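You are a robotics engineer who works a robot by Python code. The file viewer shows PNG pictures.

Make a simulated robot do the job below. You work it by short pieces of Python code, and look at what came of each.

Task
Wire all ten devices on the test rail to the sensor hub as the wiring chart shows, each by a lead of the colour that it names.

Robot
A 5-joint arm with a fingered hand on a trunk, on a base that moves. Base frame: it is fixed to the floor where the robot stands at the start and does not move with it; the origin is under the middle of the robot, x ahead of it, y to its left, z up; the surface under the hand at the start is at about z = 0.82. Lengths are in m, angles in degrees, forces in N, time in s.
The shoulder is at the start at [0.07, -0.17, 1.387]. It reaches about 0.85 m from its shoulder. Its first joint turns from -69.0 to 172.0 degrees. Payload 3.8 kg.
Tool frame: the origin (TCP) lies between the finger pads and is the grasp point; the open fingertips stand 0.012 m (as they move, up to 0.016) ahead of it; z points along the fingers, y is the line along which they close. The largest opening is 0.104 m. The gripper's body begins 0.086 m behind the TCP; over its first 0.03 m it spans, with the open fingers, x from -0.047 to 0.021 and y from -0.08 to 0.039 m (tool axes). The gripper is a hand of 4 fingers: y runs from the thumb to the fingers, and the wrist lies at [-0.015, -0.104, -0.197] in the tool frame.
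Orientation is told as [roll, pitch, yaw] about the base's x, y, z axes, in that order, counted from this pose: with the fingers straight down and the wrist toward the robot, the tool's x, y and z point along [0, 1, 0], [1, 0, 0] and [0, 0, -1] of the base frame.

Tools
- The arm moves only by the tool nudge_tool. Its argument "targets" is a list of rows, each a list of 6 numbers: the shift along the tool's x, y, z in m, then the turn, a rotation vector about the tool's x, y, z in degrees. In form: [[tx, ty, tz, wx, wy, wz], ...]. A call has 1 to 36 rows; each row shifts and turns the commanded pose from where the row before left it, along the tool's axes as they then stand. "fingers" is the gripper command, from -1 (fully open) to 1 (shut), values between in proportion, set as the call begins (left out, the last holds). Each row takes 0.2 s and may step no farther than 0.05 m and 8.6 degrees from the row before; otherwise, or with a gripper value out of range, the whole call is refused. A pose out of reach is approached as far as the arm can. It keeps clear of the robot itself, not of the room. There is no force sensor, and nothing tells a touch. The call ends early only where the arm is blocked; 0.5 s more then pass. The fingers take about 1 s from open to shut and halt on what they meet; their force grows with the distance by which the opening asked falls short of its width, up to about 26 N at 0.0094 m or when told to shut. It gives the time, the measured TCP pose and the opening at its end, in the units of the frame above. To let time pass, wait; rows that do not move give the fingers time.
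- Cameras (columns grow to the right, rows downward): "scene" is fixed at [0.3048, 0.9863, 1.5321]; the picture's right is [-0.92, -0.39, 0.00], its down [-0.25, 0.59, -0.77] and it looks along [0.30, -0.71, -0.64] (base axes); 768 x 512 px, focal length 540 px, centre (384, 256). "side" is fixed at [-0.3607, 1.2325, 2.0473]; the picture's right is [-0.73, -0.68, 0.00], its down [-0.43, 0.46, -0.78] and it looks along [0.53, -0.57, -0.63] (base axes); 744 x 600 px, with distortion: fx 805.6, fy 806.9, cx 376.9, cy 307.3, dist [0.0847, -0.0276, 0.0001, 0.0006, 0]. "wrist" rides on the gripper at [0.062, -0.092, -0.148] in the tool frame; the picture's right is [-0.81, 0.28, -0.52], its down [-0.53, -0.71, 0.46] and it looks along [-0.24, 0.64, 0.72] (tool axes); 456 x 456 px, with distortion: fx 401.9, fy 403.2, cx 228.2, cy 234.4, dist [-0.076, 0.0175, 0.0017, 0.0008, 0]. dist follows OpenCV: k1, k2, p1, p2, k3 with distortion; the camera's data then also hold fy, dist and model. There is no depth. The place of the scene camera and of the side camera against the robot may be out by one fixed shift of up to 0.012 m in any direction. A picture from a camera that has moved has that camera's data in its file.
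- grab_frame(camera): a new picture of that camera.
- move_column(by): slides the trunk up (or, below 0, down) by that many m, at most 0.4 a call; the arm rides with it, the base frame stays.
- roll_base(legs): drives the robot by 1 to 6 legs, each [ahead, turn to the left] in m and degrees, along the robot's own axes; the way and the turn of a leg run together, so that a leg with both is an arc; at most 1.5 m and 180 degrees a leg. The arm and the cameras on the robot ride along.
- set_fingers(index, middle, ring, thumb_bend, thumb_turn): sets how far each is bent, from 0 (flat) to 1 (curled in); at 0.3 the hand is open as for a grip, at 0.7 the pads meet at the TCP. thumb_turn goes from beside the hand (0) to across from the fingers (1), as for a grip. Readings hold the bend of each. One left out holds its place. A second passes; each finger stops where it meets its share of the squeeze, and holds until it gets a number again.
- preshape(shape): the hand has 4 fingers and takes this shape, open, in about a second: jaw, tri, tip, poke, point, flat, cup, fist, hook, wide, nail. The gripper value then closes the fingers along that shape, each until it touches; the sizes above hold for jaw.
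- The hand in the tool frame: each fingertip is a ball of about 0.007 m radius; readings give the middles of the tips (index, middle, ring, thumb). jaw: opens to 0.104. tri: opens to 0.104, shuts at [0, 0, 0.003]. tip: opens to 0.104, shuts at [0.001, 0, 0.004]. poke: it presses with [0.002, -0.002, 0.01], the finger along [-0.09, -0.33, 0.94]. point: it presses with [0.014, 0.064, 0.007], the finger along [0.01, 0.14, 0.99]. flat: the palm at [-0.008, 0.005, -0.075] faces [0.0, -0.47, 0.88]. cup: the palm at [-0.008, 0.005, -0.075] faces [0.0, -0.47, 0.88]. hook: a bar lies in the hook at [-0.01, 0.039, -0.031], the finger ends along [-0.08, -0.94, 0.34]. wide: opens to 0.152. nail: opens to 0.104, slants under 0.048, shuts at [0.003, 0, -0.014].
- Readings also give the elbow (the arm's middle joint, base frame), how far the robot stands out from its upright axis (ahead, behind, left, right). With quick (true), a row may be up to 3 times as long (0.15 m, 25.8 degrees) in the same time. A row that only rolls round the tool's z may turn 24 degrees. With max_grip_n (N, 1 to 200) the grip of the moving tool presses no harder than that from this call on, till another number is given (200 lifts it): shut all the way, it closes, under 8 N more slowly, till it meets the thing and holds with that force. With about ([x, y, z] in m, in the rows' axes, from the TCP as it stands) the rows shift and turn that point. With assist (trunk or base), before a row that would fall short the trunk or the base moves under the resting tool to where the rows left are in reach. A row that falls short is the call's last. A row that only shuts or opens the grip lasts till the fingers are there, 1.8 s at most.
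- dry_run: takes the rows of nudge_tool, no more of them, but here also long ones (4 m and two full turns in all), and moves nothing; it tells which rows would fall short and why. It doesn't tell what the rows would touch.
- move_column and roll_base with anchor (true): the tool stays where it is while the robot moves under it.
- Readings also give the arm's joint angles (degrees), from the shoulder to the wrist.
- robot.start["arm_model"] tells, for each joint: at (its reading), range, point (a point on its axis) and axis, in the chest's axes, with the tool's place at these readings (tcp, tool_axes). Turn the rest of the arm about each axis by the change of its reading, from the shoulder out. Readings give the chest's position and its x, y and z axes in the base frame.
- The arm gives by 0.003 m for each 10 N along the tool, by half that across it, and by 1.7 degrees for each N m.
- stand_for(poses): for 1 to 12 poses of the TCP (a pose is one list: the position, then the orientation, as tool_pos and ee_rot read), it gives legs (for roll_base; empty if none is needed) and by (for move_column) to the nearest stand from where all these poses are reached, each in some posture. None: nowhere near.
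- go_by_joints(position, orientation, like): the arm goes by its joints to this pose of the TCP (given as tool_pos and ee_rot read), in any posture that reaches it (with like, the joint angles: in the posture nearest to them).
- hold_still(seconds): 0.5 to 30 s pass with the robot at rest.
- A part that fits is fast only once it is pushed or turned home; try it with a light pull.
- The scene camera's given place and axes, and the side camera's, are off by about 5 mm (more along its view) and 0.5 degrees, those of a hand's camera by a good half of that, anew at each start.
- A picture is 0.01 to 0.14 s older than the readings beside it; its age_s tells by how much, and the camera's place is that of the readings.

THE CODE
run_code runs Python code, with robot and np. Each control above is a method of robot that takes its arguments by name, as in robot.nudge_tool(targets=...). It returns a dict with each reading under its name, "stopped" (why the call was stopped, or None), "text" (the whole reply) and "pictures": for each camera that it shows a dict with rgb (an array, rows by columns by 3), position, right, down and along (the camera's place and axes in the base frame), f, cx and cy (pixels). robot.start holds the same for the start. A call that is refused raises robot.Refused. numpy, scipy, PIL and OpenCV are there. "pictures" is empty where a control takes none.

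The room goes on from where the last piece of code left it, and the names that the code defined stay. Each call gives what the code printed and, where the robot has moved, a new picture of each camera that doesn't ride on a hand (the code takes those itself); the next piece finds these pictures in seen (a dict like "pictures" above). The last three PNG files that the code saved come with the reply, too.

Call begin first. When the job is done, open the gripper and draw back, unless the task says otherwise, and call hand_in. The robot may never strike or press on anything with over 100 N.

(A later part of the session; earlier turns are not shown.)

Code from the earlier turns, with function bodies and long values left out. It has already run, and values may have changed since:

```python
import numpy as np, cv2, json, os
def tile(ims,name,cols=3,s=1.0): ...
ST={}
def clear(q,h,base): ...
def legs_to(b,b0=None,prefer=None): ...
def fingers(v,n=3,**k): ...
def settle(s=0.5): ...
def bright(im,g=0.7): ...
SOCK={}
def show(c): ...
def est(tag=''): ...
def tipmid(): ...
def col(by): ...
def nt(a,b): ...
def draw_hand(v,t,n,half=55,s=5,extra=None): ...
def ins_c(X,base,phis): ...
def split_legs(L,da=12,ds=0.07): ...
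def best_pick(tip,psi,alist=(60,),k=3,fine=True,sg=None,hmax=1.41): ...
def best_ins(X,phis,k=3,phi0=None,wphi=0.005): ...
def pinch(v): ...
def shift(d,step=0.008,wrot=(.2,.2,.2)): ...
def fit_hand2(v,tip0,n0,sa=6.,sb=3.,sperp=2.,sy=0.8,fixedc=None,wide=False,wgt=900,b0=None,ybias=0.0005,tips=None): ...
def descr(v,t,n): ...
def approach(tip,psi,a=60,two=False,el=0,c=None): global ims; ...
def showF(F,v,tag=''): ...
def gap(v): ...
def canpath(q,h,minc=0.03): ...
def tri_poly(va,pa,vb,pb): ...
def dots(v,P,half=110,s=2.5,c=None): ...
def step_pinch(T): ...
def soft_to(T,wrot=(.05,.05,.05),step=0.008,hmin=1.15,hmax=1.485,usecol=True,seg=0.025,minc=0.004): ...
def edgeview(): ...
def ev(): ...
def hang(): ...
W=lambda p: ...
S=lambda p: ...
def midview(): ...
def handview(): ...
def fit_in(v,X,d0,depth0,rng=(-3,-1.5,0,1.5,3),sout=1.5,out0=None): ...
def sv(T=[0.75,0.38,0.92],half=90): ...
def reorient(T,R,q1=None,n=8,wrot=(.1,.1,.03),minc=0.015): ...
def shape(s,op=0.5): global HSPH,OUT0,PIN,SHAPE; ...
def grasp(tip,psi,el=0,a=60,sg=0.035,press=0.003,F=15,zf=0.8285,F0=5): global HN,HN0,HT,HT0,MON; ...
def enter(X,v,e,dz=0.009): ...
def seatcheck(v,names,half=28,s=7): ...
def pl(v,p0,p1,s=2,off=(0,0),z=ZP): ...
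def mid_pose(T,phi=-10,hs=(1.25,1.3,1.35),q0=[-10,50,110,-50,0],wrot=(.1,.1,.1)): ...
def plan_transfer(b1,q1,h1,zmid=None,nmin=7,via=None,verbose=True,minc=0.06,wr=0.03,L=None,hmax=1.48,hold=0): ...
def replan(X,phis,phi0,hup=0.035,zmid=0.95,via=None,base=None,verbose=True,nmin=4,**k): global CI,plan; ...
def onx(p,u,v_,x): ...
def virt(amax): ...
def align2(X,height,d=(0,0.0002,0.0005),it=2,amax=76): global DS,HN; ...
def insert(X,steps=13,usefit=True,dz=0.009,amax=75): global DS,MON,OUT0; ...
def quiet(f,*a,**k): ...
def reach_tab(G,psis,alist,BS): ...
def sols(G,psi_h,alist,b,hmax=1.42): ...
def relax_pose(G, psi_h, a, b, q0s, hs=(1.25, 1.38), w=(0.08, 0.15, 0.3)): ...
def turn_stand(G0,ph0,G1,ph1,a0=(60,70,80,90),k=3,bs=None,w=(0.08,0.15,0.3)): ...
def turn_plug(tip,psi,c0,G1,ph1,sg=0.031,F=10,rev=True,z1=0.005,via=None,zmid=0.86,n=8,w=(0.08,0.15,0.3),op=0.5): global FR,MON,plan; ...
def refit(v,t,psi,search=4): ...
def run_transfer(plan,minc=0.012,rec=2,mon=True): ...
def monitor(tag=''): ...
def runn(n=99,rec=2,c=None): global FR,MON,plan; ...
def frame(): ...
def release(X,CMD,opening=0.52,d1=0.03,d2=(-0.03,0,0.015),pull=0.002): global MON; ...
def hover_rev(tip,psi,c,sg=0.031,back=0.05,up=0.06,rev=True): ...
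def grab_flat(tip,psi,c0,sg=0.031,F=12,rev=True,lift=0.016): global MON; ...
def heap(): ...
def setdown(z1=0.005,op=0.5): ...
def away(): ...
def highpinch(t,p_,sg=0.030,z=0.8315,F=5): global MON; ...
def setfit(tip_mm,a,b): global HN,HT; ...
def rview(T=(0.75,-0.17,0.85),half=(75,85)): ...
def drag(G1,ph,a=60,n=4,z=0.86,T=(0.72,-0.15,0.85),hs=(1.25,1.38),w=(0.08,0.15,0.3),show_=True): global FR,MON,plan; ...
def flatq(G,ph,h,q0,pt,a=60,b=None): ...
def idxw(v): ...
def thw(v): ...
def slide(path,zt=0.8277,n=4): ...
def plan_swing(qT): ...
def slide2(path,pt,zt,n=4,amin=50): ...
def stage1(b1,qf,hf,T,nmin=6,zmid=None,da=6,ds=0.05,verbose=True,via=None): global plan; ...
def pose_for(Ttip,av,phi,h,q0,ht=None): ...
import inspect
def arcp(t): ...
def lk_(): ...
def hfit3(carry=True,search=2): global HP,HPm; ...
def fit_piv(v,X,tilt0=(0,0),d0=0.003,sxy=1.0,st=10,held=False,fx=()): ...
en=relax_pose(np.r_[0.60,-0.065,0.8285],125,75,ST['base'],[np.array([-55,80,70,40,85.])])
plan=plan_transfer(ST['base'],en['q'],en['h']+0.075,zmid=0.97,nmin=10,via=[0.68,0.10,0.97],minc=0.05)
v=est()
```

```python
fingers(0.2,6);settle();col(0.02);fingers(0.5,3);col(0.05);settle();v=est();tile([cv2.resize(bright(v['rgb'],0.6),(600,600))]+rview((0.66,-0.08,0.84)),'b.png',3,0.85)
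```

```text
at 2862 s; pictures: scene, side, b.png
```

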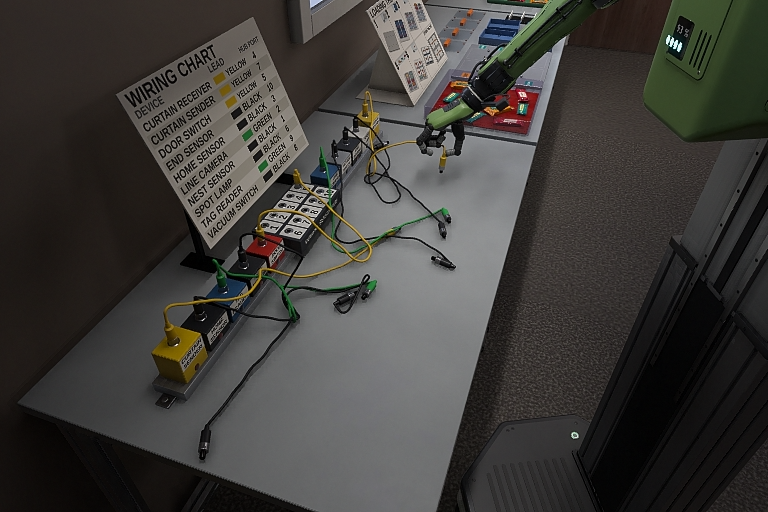

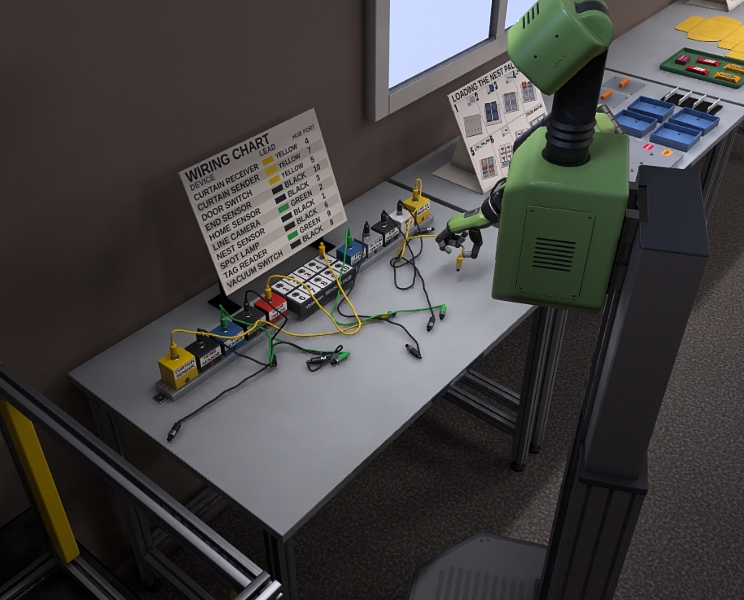

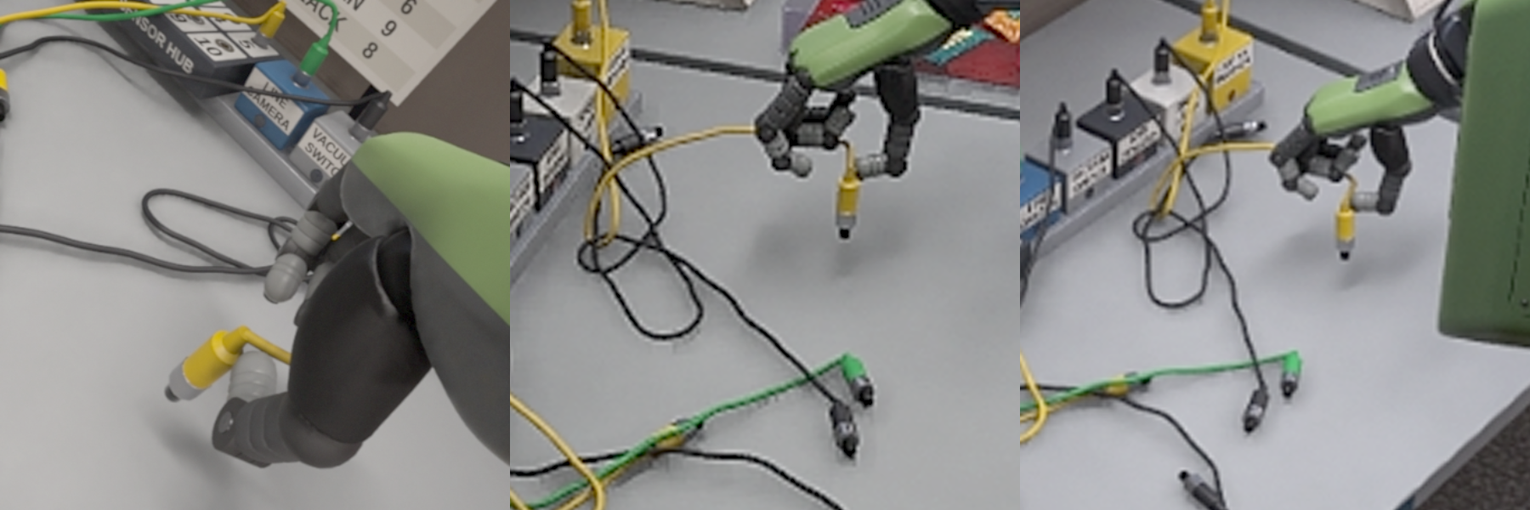

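```python
col(-0.035);shift([0.006,-0.010,-0.012],0.004);shift([0.006,-0.010,-0.016],0.004);settle();v=est();print(pinch(v),clear(ST['q'],ST['h'],ST['base']))
fingers(-0.3,6);settle();v=est();print(ST['r']['fingertips'],[np.round(v['Pm']+v['Rm']@t,3) for t in v['tips']]);tile([cv2.resize(bright(v['rgb'],0.6),(600,600))]+rview((0.66,-0.08,0.84)),'b.png',3,0.85)
```

```text
[ 0.6332 -0.1257  0.8431] 0.010607616884950164
[[0.0, 0.0408, 0.001], [-0.0093, -0.0044, -0.047], [-0.0246, -0.0067, -0.0549], [0.0001, -0.0407, -0.0054]] [array([ 0.675, -0.107,  0.84 ]), array([ 0.63 , -0.138,  0.878]), array([ 0.633, -0.153,  0.886]), array([ 0.601, -0.14 ,  0.83 ])]
at 2873 s; pictures: scene, side, b.png
```

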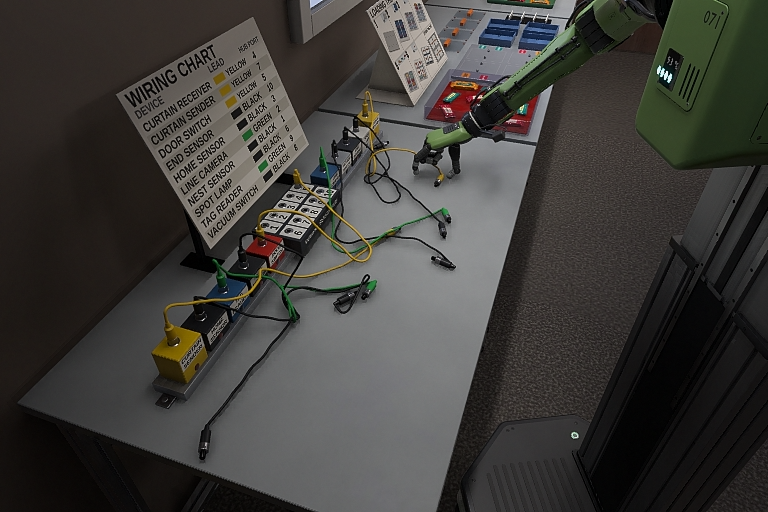

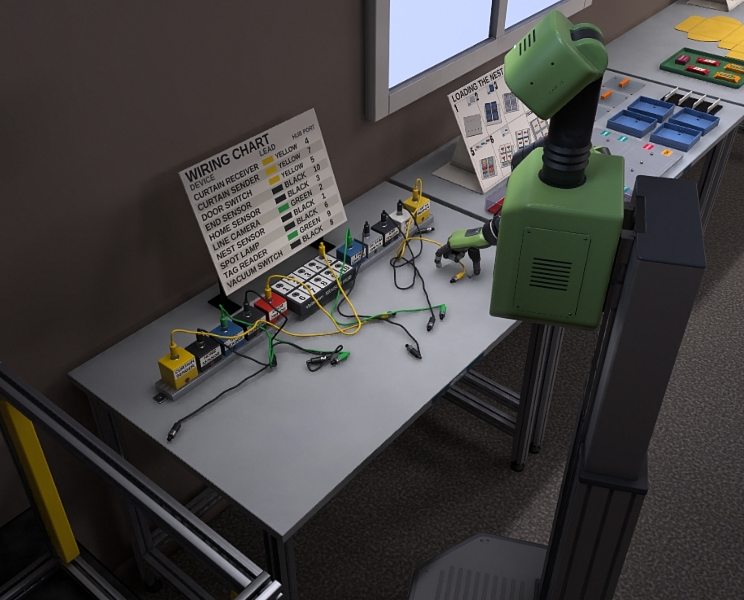

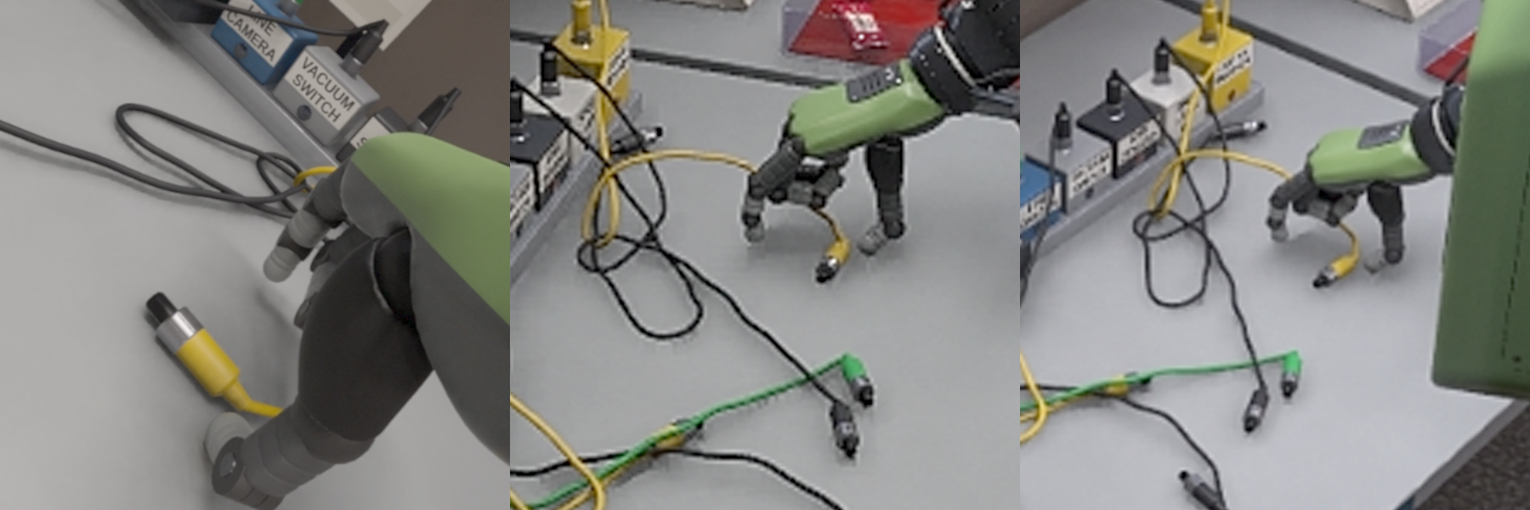

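```python
col(0.03);col(0.05);settle();v=est();tile([cv2.resize(bright(v['rgb'],0.6),(600,600))]+rview((0.66,-0.08,0.84)),'b.png',3,0.85)
```

```text
at 2876 s; pictures: scene, side, b.png
```

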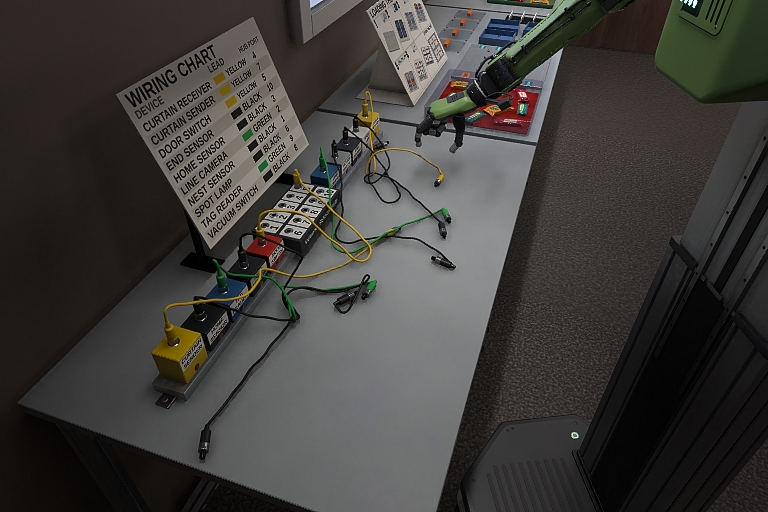

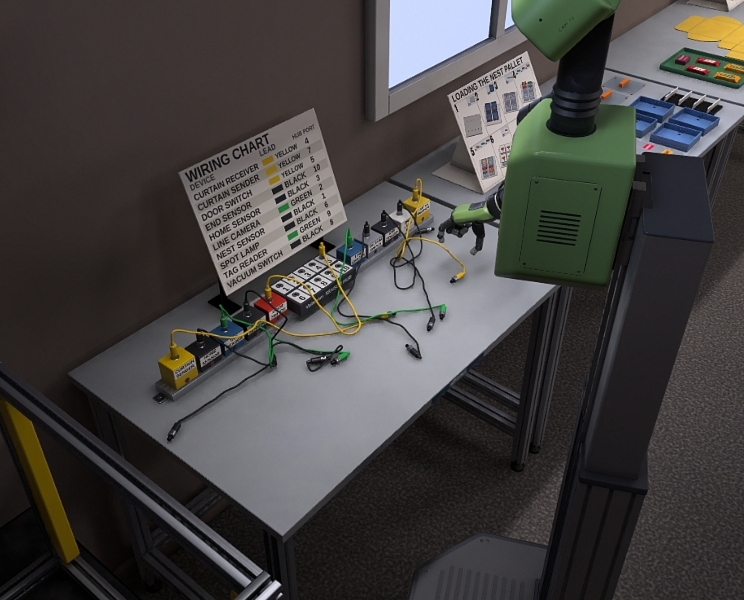

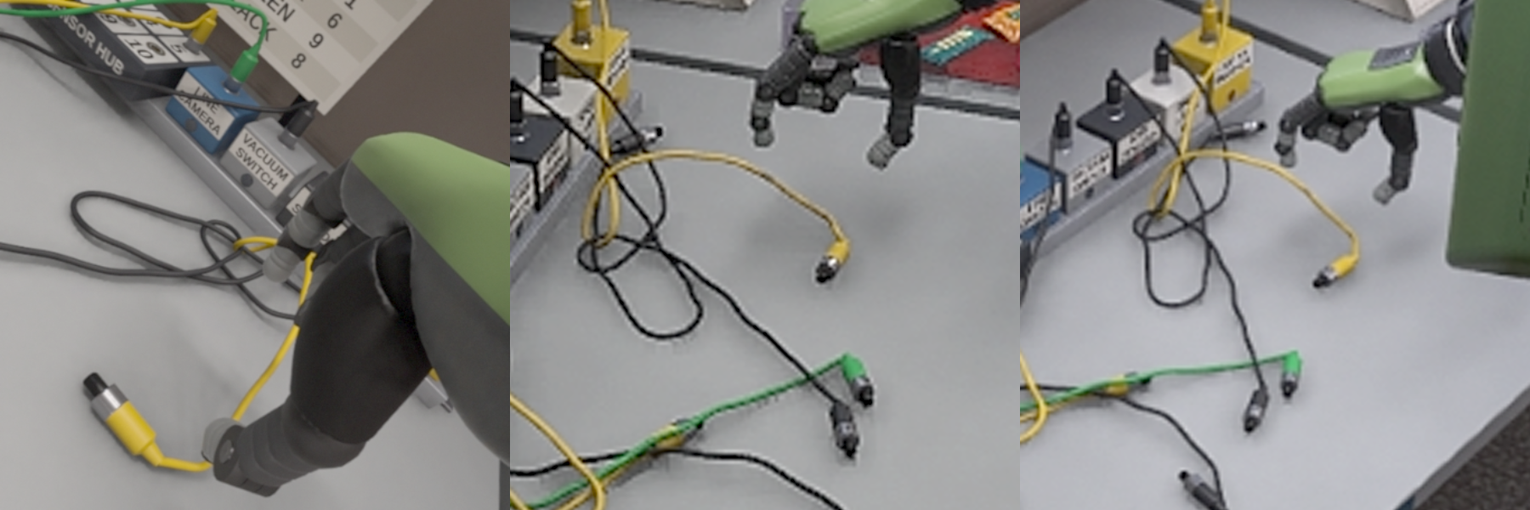

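```python
t_,p_=pl(v,(92,378),(148,447),510/456);print(t_,p_)
cs_=best_pick(t_,p_,k=4)
tip,psi,el=approach(t_,p_,60,c=cs_[0])
```

```text
[ 0.62   -0.0875  0.8275] 88.854365138531
{'tot': np.float64(1.0), 'score': np.float64(1.0), 'base': array([ 0.12 ,  0.251, 29.829]), 'h': np.float64(1.326), 'q': array([-44.738,  63.033,  63.116,  28.981, 105.05 ]), 'sl': np.float64(-5.854), 'a': np.int64(60)}
{'tot': np.float64(0.999), 'score': np.float64(1.0), 'base': array([ 0.12,  0.25, 30.  ]), 'h': np.float64(1.327), 'q': array([-44.678,  62.817,  63.01 ,  28.95 , 104.954]), 'sl': np.float64(-5.615), 'a': np.int64(60)}
{'tot': np.float64(0.975), 'score': np.float64(1.0), 'base': array([ 0.077,  0.226, 29.829]), 'h': np.float64(1.295), 'q': array([-44.493,  69.088,  68.391,  23.608, 111.109]), 'sl': np.float64(-6.777), 'a': np.int64(60)}
{'tot': np.float64(0.957), 'score': np.float64(0.997), 'base': array([ 0.12 ,  0.251, 39.829]), 'h': np.float64(1.373), 'q': array([-39.799,  51.93 ,  41.851,  41.352, 100.698]), 'sl': np.float64(-5.132), 'a': np.int64(60)}
plug [ 0.6189 -0.0859  0.8275] 89.32679275596772 0.2713632628908393
at 2882 s; pictures: scene, side, a.png
```

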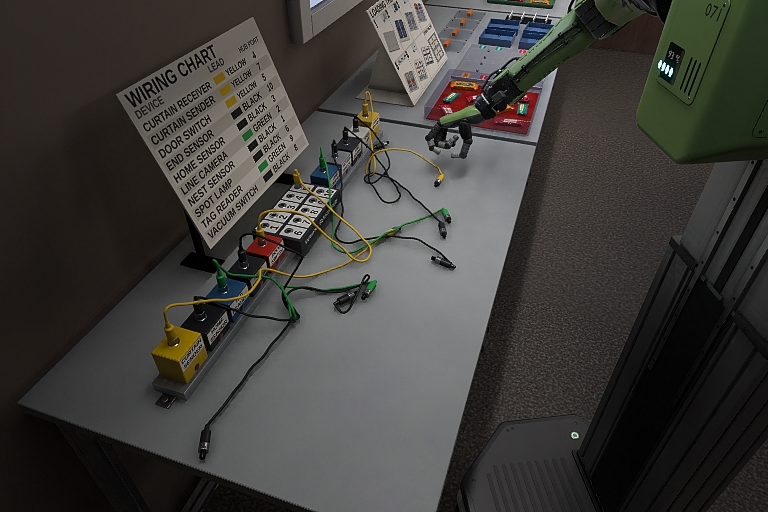

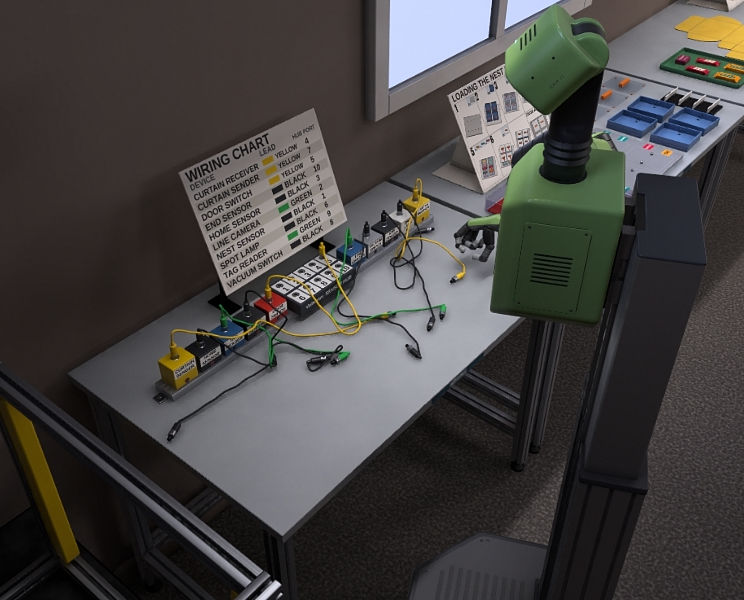

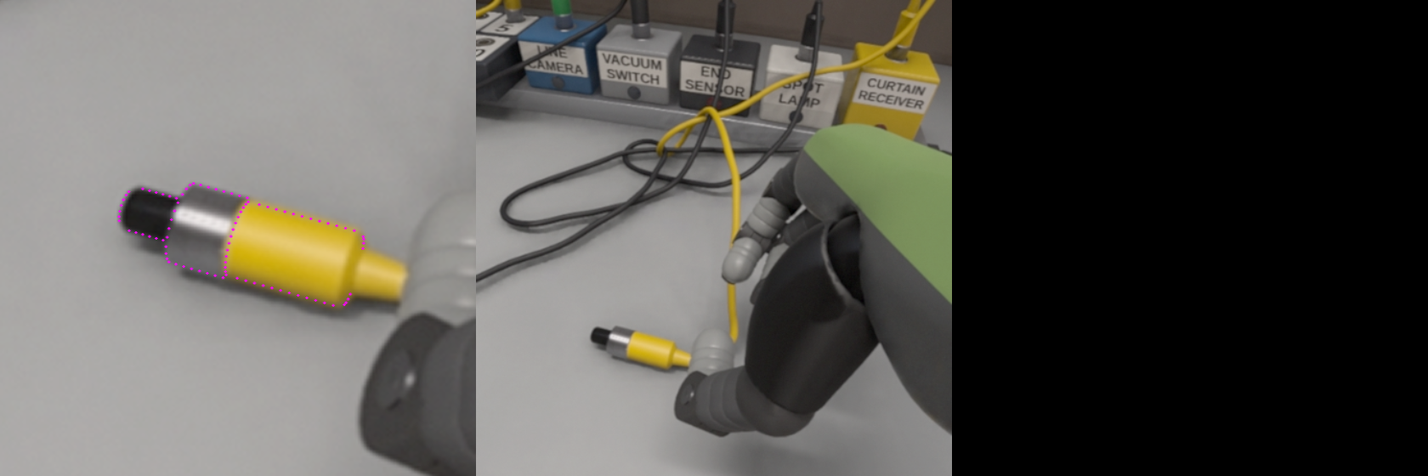

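```python
v=grasp(tip,psi,el,sg=0.034);X=SOCK[4];col(0.04)
cs_=ins_c(X,ST['base'],(-16,-20,-24,-28,-32))
for c in cs_: show(c)
```

```text
pre err [ 0.5761  0.1062 -3.4482] [-0.0247  0.3127  0.2451]
down [-0.3787  0.5001  1.3448] [[0.0017, 0.0194, -0.014], [-0.0093, -0.0044, -0.047], [-0.0246, -0.0067, -0.0549], [0.0019, -0.021, -0.0146]]
pressed z [np.float64(0.8267), np.float64(0.8279)]
shut open 0.0102 tip [34.6 -2.5  5.6] ab [57.1 -1.5] grip s 37.0 out 0.0 side 0.0 s 0.273
lift open 0.0094 tip [33.3 -4.   6.9] ab [55.9 -4.4] grip s 36.9 out 0.4 side -0.3 s 0.278
firm open 0.0084 tip [33.1 -4.4  7.4] ab [55.7 -4.4] grip s 37.2 out 0.6 side -0.2 s 0.283
at 2894 s; pictures: scene, side, b.png
```

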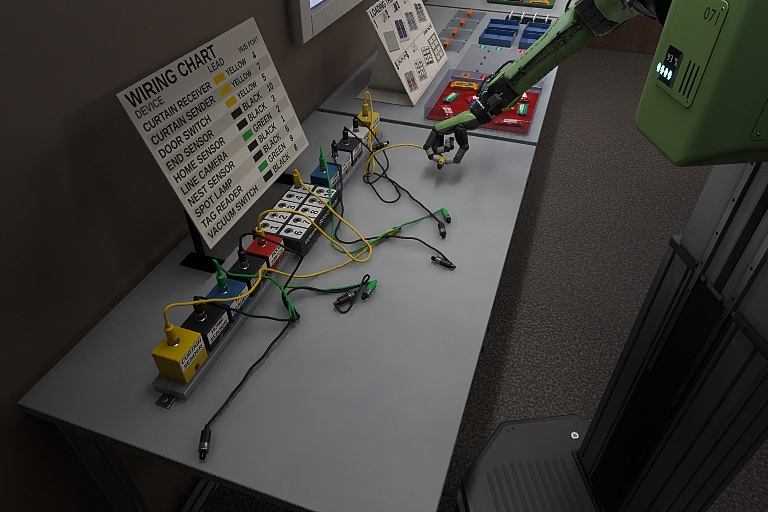

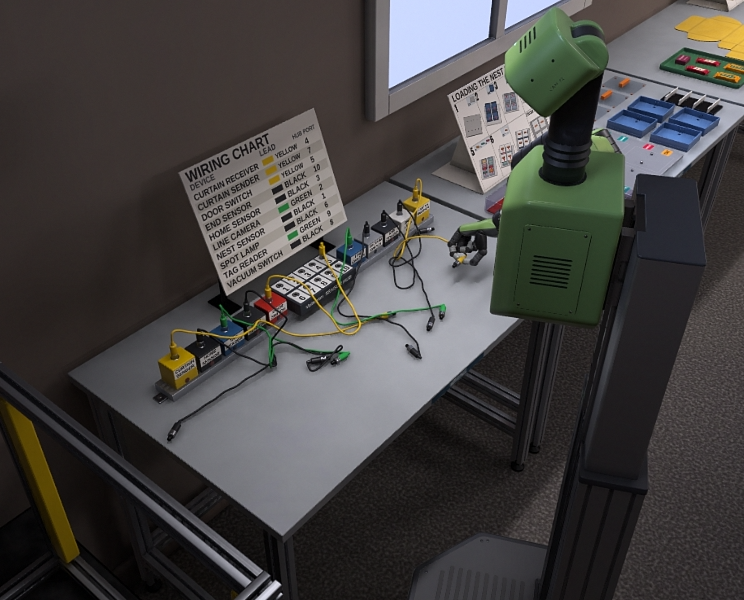

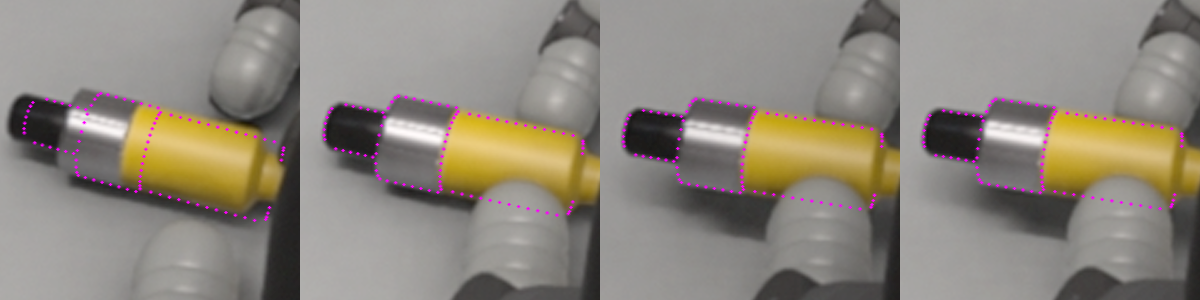

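```python
cs_=best_ins(X,(-14,-18,-22,-26,-30),k=6,phi0=-22)
```

```text
{'score': np.float64(0.913), 'base': array([ 0.121,  0.25 , 39.829]), 'h': np.float64(1.301), 'q': array([ -3.873,  49.099,  84.412, -26.403,  -8.622]), 'k': np.float64(0.543), 'kr': np.float64(0.22), 'cl': np.float64(0.123), 'phi': np.int64(-30), 'tot': np.float64(0.833)}
{'score': np.float64(0.913), 'base': array([ 0.12,  0.25, 40.  ]), 'h': np.float64(1.301), 'q': array([ -3.757,  49.126,  83.996, -26.192,  -8.576]), 'k': np.float64(0.543), 'kr': np.float64(0.22), 'cl': np.float64(0.123), 'phi': np.int64(-30), 'tot': np.float64(0.833)}
{'score': np.float64(0.804), 'base': array([ 0.078,  0.226, 49.829]), 'h': np.float64(1.383), 'q': array([ -0.806,  47.575,  53.637,   0.839, -10.355]), 'k': np.float64(0.594), 'kr': np.float64(0.252), 'cl': np.float64(0.12), 'phi': np.int64(-22), 'tot': np.float64(0.699)}
{'score': np.float64(1.0), 'base': array([ 0.08,  0.15, 40.  ]), 'h': np.float64(1.309), 'q': array([ 16.489,  33.012,  70.995, -28.678, -29.306]), 'k': np.float64(0.488), 'kr': np.float64(0.1), 'cl': np.float64(0.123), 'phi': np.int64(-30), 'tot': np.float64(0.644)}
{'score': np.float64(1.0), 'base': array([ 0.08,  0.1 , 50.  ]), 'h': np.float64(1.288), 'q': array([  7.201,  44.37 ,  77.422, -31.513, -14.818]), 'k': np.float64(0.498), 'kr': np.float64(0.141), 'cl': np.float64(0.122), 'phi': np.int64(-26), 'tot': np.float64(0.625)}
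{'score': np.float64(0.981), 'base': array([ 0.04,  0.05, 50.  ]), 'h': np.float64(1.232), 'q': array([ 23.896,  38.91 ,  70.708, -39.893, -25.252]), 'k': np.float64(0.509), 'kr': np.float64(0.109), 'cl': np.float64(0.113), 'phi': np.int64(-30), 'tot': np.float64(0.609)}
at 2894 s; pictures: none, as the robot has not moved
```

```python
CI=c=cs_[0];print(clear(c['q'],c['h']+0.01,c['base']))
plan=plan_transfer(c['base'],c['q'],c['h']+0.06,zmid=0.97,nmin=12,via=[0.68,0.08,0.97],L=split_legs(legs_to(c['base']),da=2.5))
```

```text
0.021125574456659746
[0. 2.] [-46.  64.  67.  26.  96.] h1.42 P [ 0.63 -0.08  0.9 ] swing [ 0.63 -0.1   0.87] n [-0.2  1.  -0.2] y [1.  0.2 0. ] c 0.053 0.091
[0. 2.] [-46.  65.  71.  23.  88.] h1.45 P [ 0.64 -0.05  0.93] swing [ 0.64 -0.07  0.9 ] n [-0.3  0.9 -0.3] y [0.9 0.3 0.1] c 0.091 0.119
[0. 2.] [-47.  66.  74.  20.  79.] h1.47 P [ 0.66 -0.03  0.96] swing [ 0.65 -0.04  0.93] n [-0.5  0.8 -0.4] y [0.9 0.5 0.1] c 0.119 0.140
[0. 2.] [-46.  67.  77.  16.  70.] h1.48 P [0.68 0.   0.97] swing [ 0.67 -0.01  0.96] n [-0.5  0.7 -0.5] y [0.8 0.6 0.1] c 0.140 0.148
[0. 2.] [-45.  67.  79.  11.  60.] h1.48 P [0.7  0.03 0.97] swing [0.69 0.02 0.97] n [-0.5  0.6 -0.6] y [0.7 0.7 0.1] c 0.142 0.137
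[0 0] [-40.  63.  81.   6.  51.] h1.48 P [0.72 0.05 0.97] swing [0.7  0.03 0.97] n [-0.5  0.5 -0.7] y [0.6 0.7 0.2] c 0.137 0.125
[0 0] [-35.  60.  83.   1.  41.] h1.47 P [0.74 0.07 0.97] swing [0.72 0.05 0.97] n [-0.4  0.4 -0.8] y [0.6 0.8 0.2] c 0.125 0.116
[0 0] [-29.  57.  84.  -5.  31.] h1.46 P [0.77 0.09 0.97] swing [0.74 0.07 0.97] n [-0.3  0.4 -0.9] y [0.6 0.8 0.2] c 0.112 0.108
[0 0] [-24.  55.  85. -10.  21.] h1.45 P [0.79 0.1  0.97] swing [0.77 0.09 0.97] n [-0.2  0.3 -0.9] y [0.5 0.8 0.2] c 0.099 0.099
[0 0] [-18.  52.  85. -15.  11.] h1.43 P [0.82 0.12 0.97] swing [0.79 0.1  0.97] n [-0.2  0.2 -1. ] y [0.5 0.8 0.2] c 0.086 0.086
[0 0] [-11.  51.  85. -21.   1.] h1.40 P [0.86 0.13 0.97] swing [0.82 0.12 0.97] n [-0.1  0.1 -1. ] y [0.5 0.9 0.1] c 0.077 0.077
[0 0] [ -4.  49.  84. -26.  -9.] h1.36 P [0.89 0.14 0.97] swing [0.86 0.13 0.97] n [ 0. -0. -1.] y [0.5 0.9 0.1] c 0.070 0.049
at 2894 s; pictures: none, as the robot has not moved
```

```python
runn(8,rec=0)
```

```text
[7 a55 b-5 o0.1] [6 a55 b-5 o0.0] [5 a56 b-5 o0.7] [4 a57 b-5 o1.1] [3 a57 b-5 o0.2] [2 a57 b-4 o0.7] [1 a58 b-5 o0.8] [0 a58 b-4 o0.5]
at 2914 s; pictures: scene, side, b.png
```

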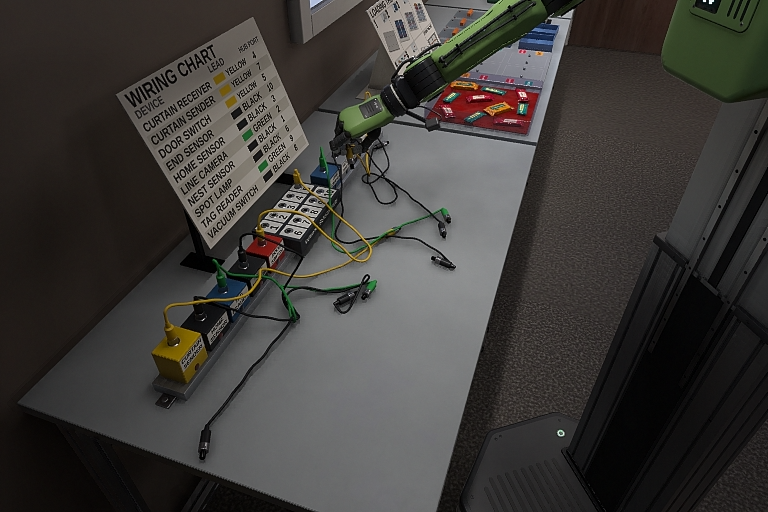

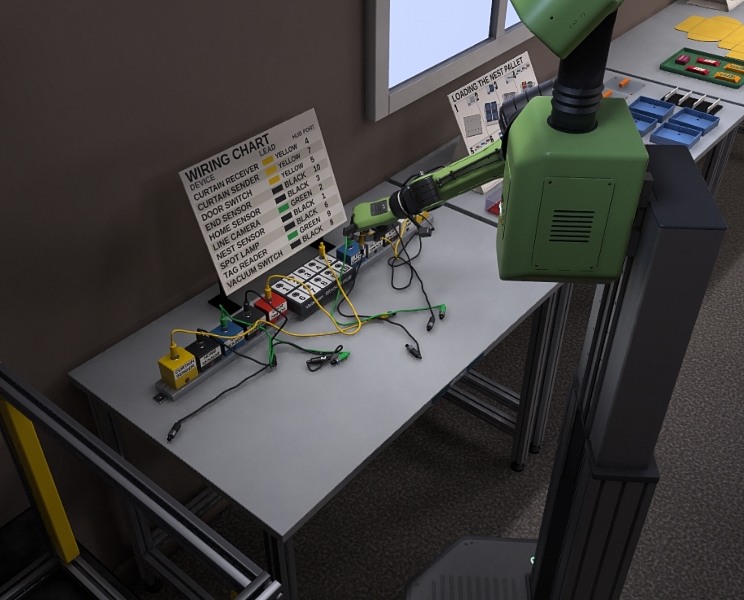

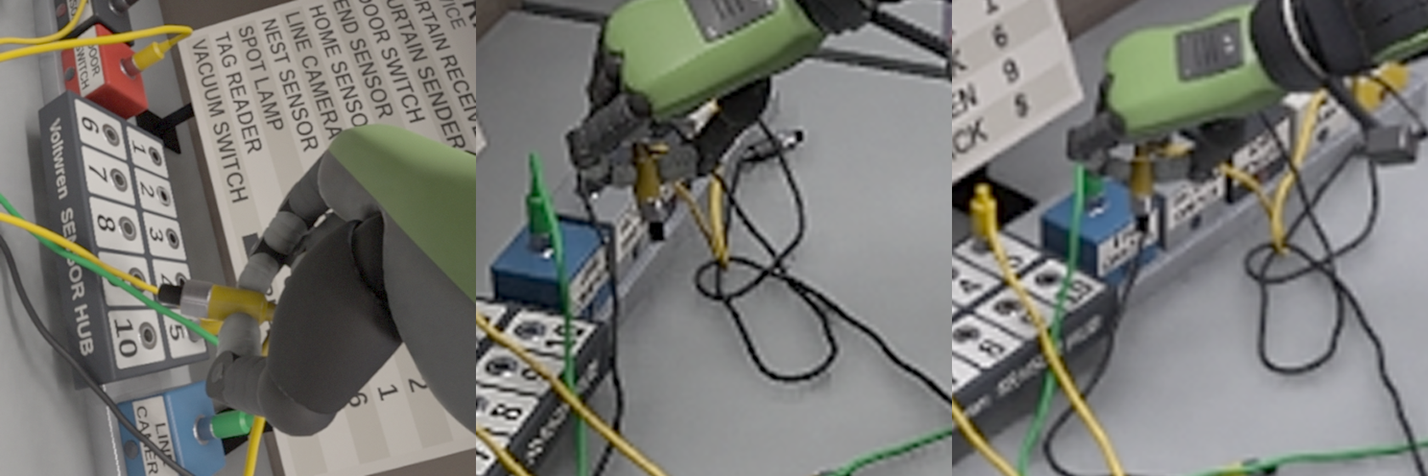

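```python
runn(rec=0)
```

```text
[3 a59 b-4 o0.4] [2 a61 b-4 o1.0] [1 a61 b-4 o0.6] [0 a65 b-4 o0.9] 
there open 0.0084 tip [35.9 -4.   2.9] ab [64.7 -4. ] grip s 37.2 out 1.1 side 0.0 s 0.230
   tip-X [-5.9  7.7 58.4] n [-0.13  0.08 -0.99] tilt 9.0 phi -27
at 2926 s; pictures: scene, side, b.png
```

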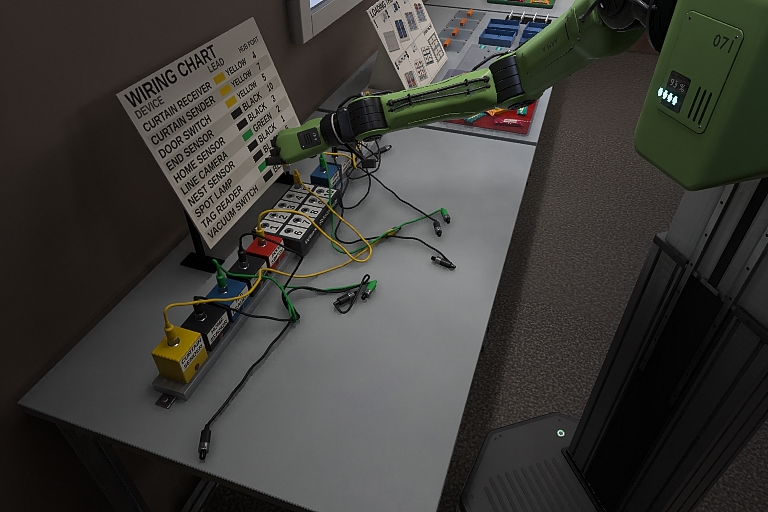

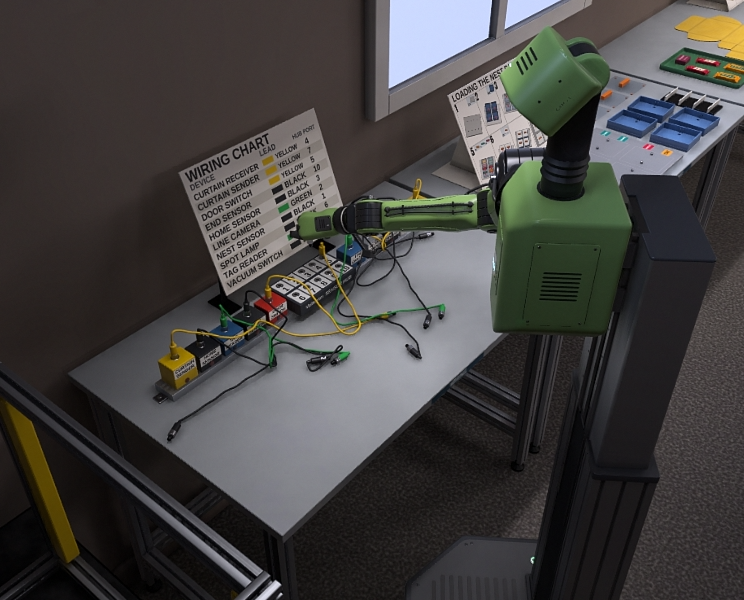

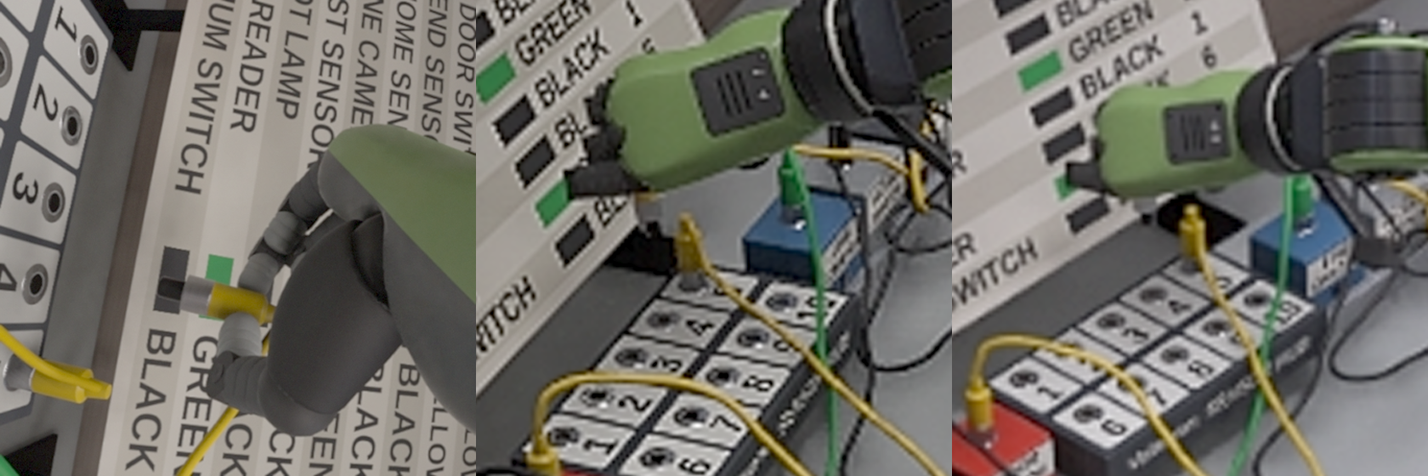

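```python
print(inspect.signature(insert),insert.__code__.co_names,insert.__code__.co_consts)
F,CMD=insert(X)
```

```text
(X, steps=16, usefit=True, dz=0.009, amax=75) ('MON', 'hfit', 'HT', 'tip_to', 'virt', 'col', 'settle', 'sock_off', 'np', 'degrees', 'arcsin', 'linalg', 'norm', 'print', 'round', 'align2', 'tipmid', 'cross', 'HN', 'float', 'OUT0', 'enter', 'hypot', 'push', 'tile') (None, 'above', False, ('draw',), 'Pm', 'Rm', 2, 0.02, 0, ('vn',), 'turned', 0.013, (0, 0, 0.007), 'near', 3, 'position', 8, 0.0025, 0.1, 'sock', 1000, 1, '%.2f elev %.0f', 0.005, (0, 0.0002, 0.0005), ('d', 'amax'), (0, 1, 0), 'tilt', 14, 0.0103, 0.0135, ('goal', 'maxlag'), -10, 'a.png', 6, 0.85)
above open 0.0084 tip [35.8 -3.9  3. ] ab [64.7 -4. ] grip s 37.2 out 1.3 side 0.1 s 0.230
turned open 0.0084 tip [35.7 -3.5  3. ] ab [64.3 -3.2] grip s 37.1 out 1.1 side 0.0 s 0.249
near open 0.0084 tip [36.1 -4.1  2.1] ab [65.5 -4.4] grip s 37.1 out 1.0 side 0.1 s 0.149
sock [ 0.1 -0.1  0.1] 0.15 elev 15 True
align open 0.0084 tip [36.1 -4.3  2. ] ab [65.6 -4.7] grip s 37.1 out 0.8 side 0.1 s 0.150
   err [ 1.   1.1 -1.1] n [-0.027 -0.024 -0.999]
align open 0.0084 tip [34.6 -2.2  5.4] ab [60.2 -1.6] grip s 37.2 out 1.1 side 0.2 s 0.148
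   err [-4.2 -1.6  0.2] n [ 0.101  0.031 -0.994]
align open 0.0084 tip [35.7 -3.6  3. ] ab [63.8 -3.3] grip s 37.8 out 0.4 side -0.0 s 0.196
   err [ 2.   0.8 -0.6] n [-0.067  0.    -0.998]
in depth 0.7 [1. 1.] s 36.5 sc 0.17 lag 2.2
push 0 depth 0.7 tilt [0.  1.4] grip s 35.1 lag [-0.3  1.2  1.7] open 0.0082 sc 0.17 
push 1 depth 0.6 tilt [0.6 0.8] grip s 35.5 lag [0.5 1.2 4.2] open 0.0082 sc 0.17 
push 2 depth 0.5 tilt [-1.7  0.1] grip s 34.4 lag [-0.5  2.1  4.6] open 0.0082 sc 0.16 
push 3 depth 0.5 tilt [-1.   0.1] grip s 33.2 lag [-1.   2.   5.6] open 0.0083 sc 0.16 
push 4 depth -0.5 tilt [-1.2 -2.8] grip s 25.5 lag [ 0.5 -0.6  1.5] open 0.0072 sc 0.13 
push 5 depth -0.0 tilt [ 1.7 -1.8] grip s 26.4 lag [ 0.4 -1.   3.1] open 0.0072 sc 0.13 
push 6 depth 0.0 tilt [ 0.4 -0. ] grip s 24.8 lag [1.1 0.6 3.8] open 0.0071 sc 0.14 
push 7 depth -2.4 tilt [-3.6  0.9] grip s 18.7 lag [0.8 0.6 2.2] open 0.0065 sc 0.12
at 2948 s; pictures: scene, side, a.png
```

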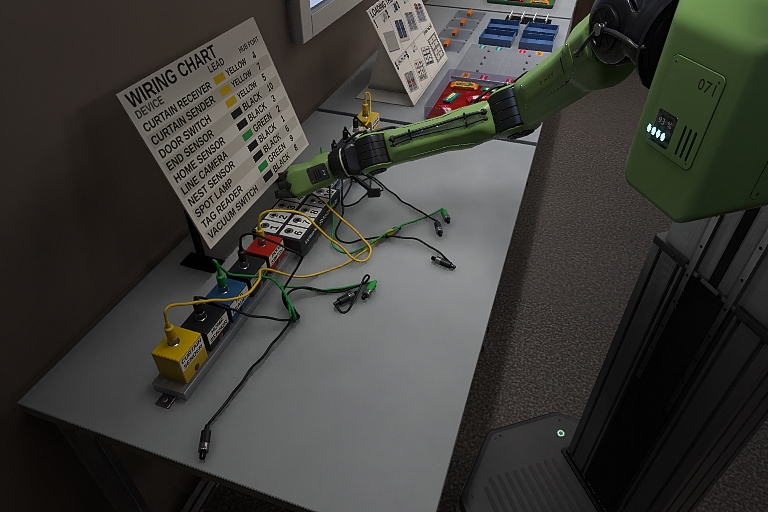

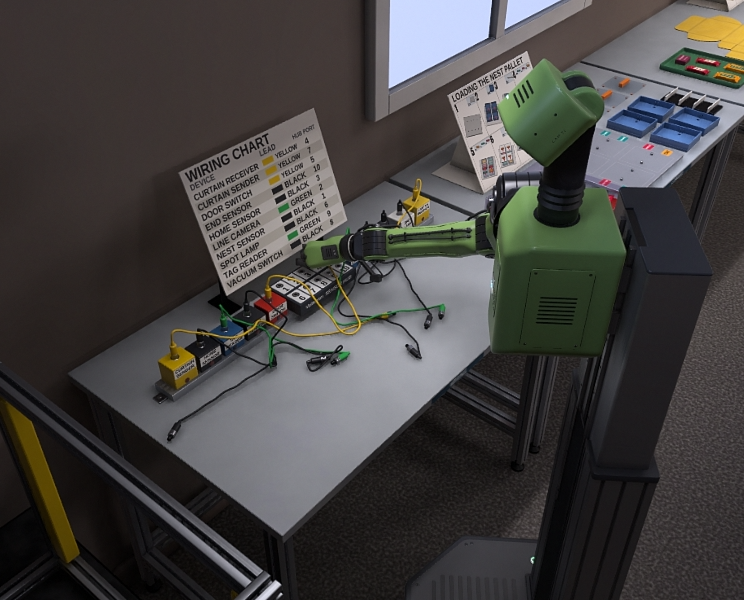

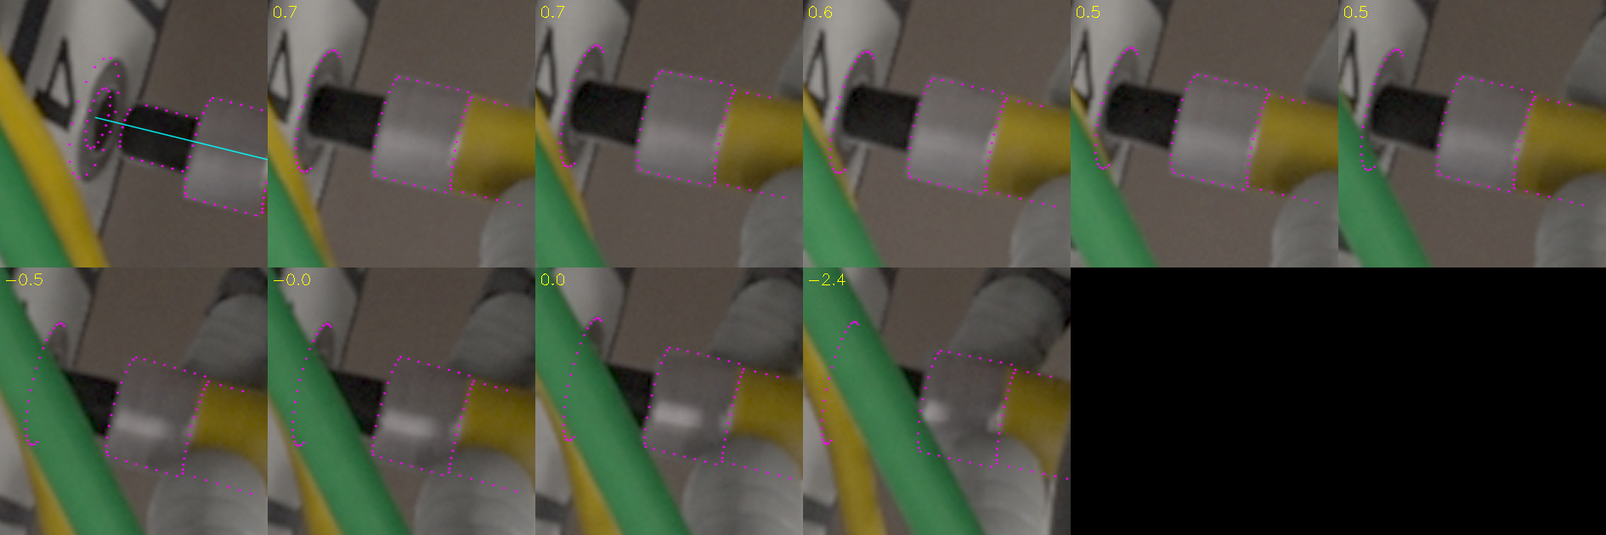

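```python
v0=est();MON=[cv2.resize(bright(v0['rgb'],0.6),(456,456))];print((pinch(v0)-X)*1000,ST['r']['fingertips'])
col(0.012);settle();v=est();print((pinch(v)-X)*1000,ST['r']['opening'],ST['r']['fingertips']);MON.append(cv2.resize(bright(v['rgb'],0.6),(456,456)))
res=[]
for s_ in (0.018,0.024):
  for a_ in (60,75):
    n=nt(a_,0);t2,n2,sc=fit_hand2(v,tipmid()+s_*n,n,sa=10,sb=6,sperp=3,sy=1.5,wide=False);res.append((sc,t2,n2));print(descr(v,t2,n2),'%.3f'%sc)
sc,t2,n2=max(res,key=lambda r:r[0]);MON.append(draw_hand(v,t2,n2,60,3.8));tile(MON,'b.png',3)
```

```text
[-1.3626 -1.7777 21.0453] [[0.0033, 0.009, -0.0145], [-0.0081, -0.0015, -0.0593], [-0.0253, -0.0033, -0.0648], [0.0, -0.0113, -0.0164]]
[-1.273  -3.092  28.8815] 0.006 [[0.0033, 0.009, -0.0145], [-0.0081, -0.0015, -0.0593], [-0.0252, -0.0041, -0.0661], [0.0025, -0.0121, -0.0168]]
tip [24.  -1.6 -7.9] ab [63.9  1. ] grip s 22.3 out -2.3 side -0.5 0.173
tip [24.7 -1.8 -7.7] ab [68.5 -2.4] grip s 23.2 out -0.6 side 0.8 0.171
tip [24.  -1.5 -7.6] ab [64.4  0.7] grip s 22.5 out -1.9 side -0.2 0.173
tip [24.  -1.4 -7.6] ab [65.   0.3] grip s 22.5 out -1.6 side -0.0 0.173
at 2950 s; pictures: scene, side, b.png
```

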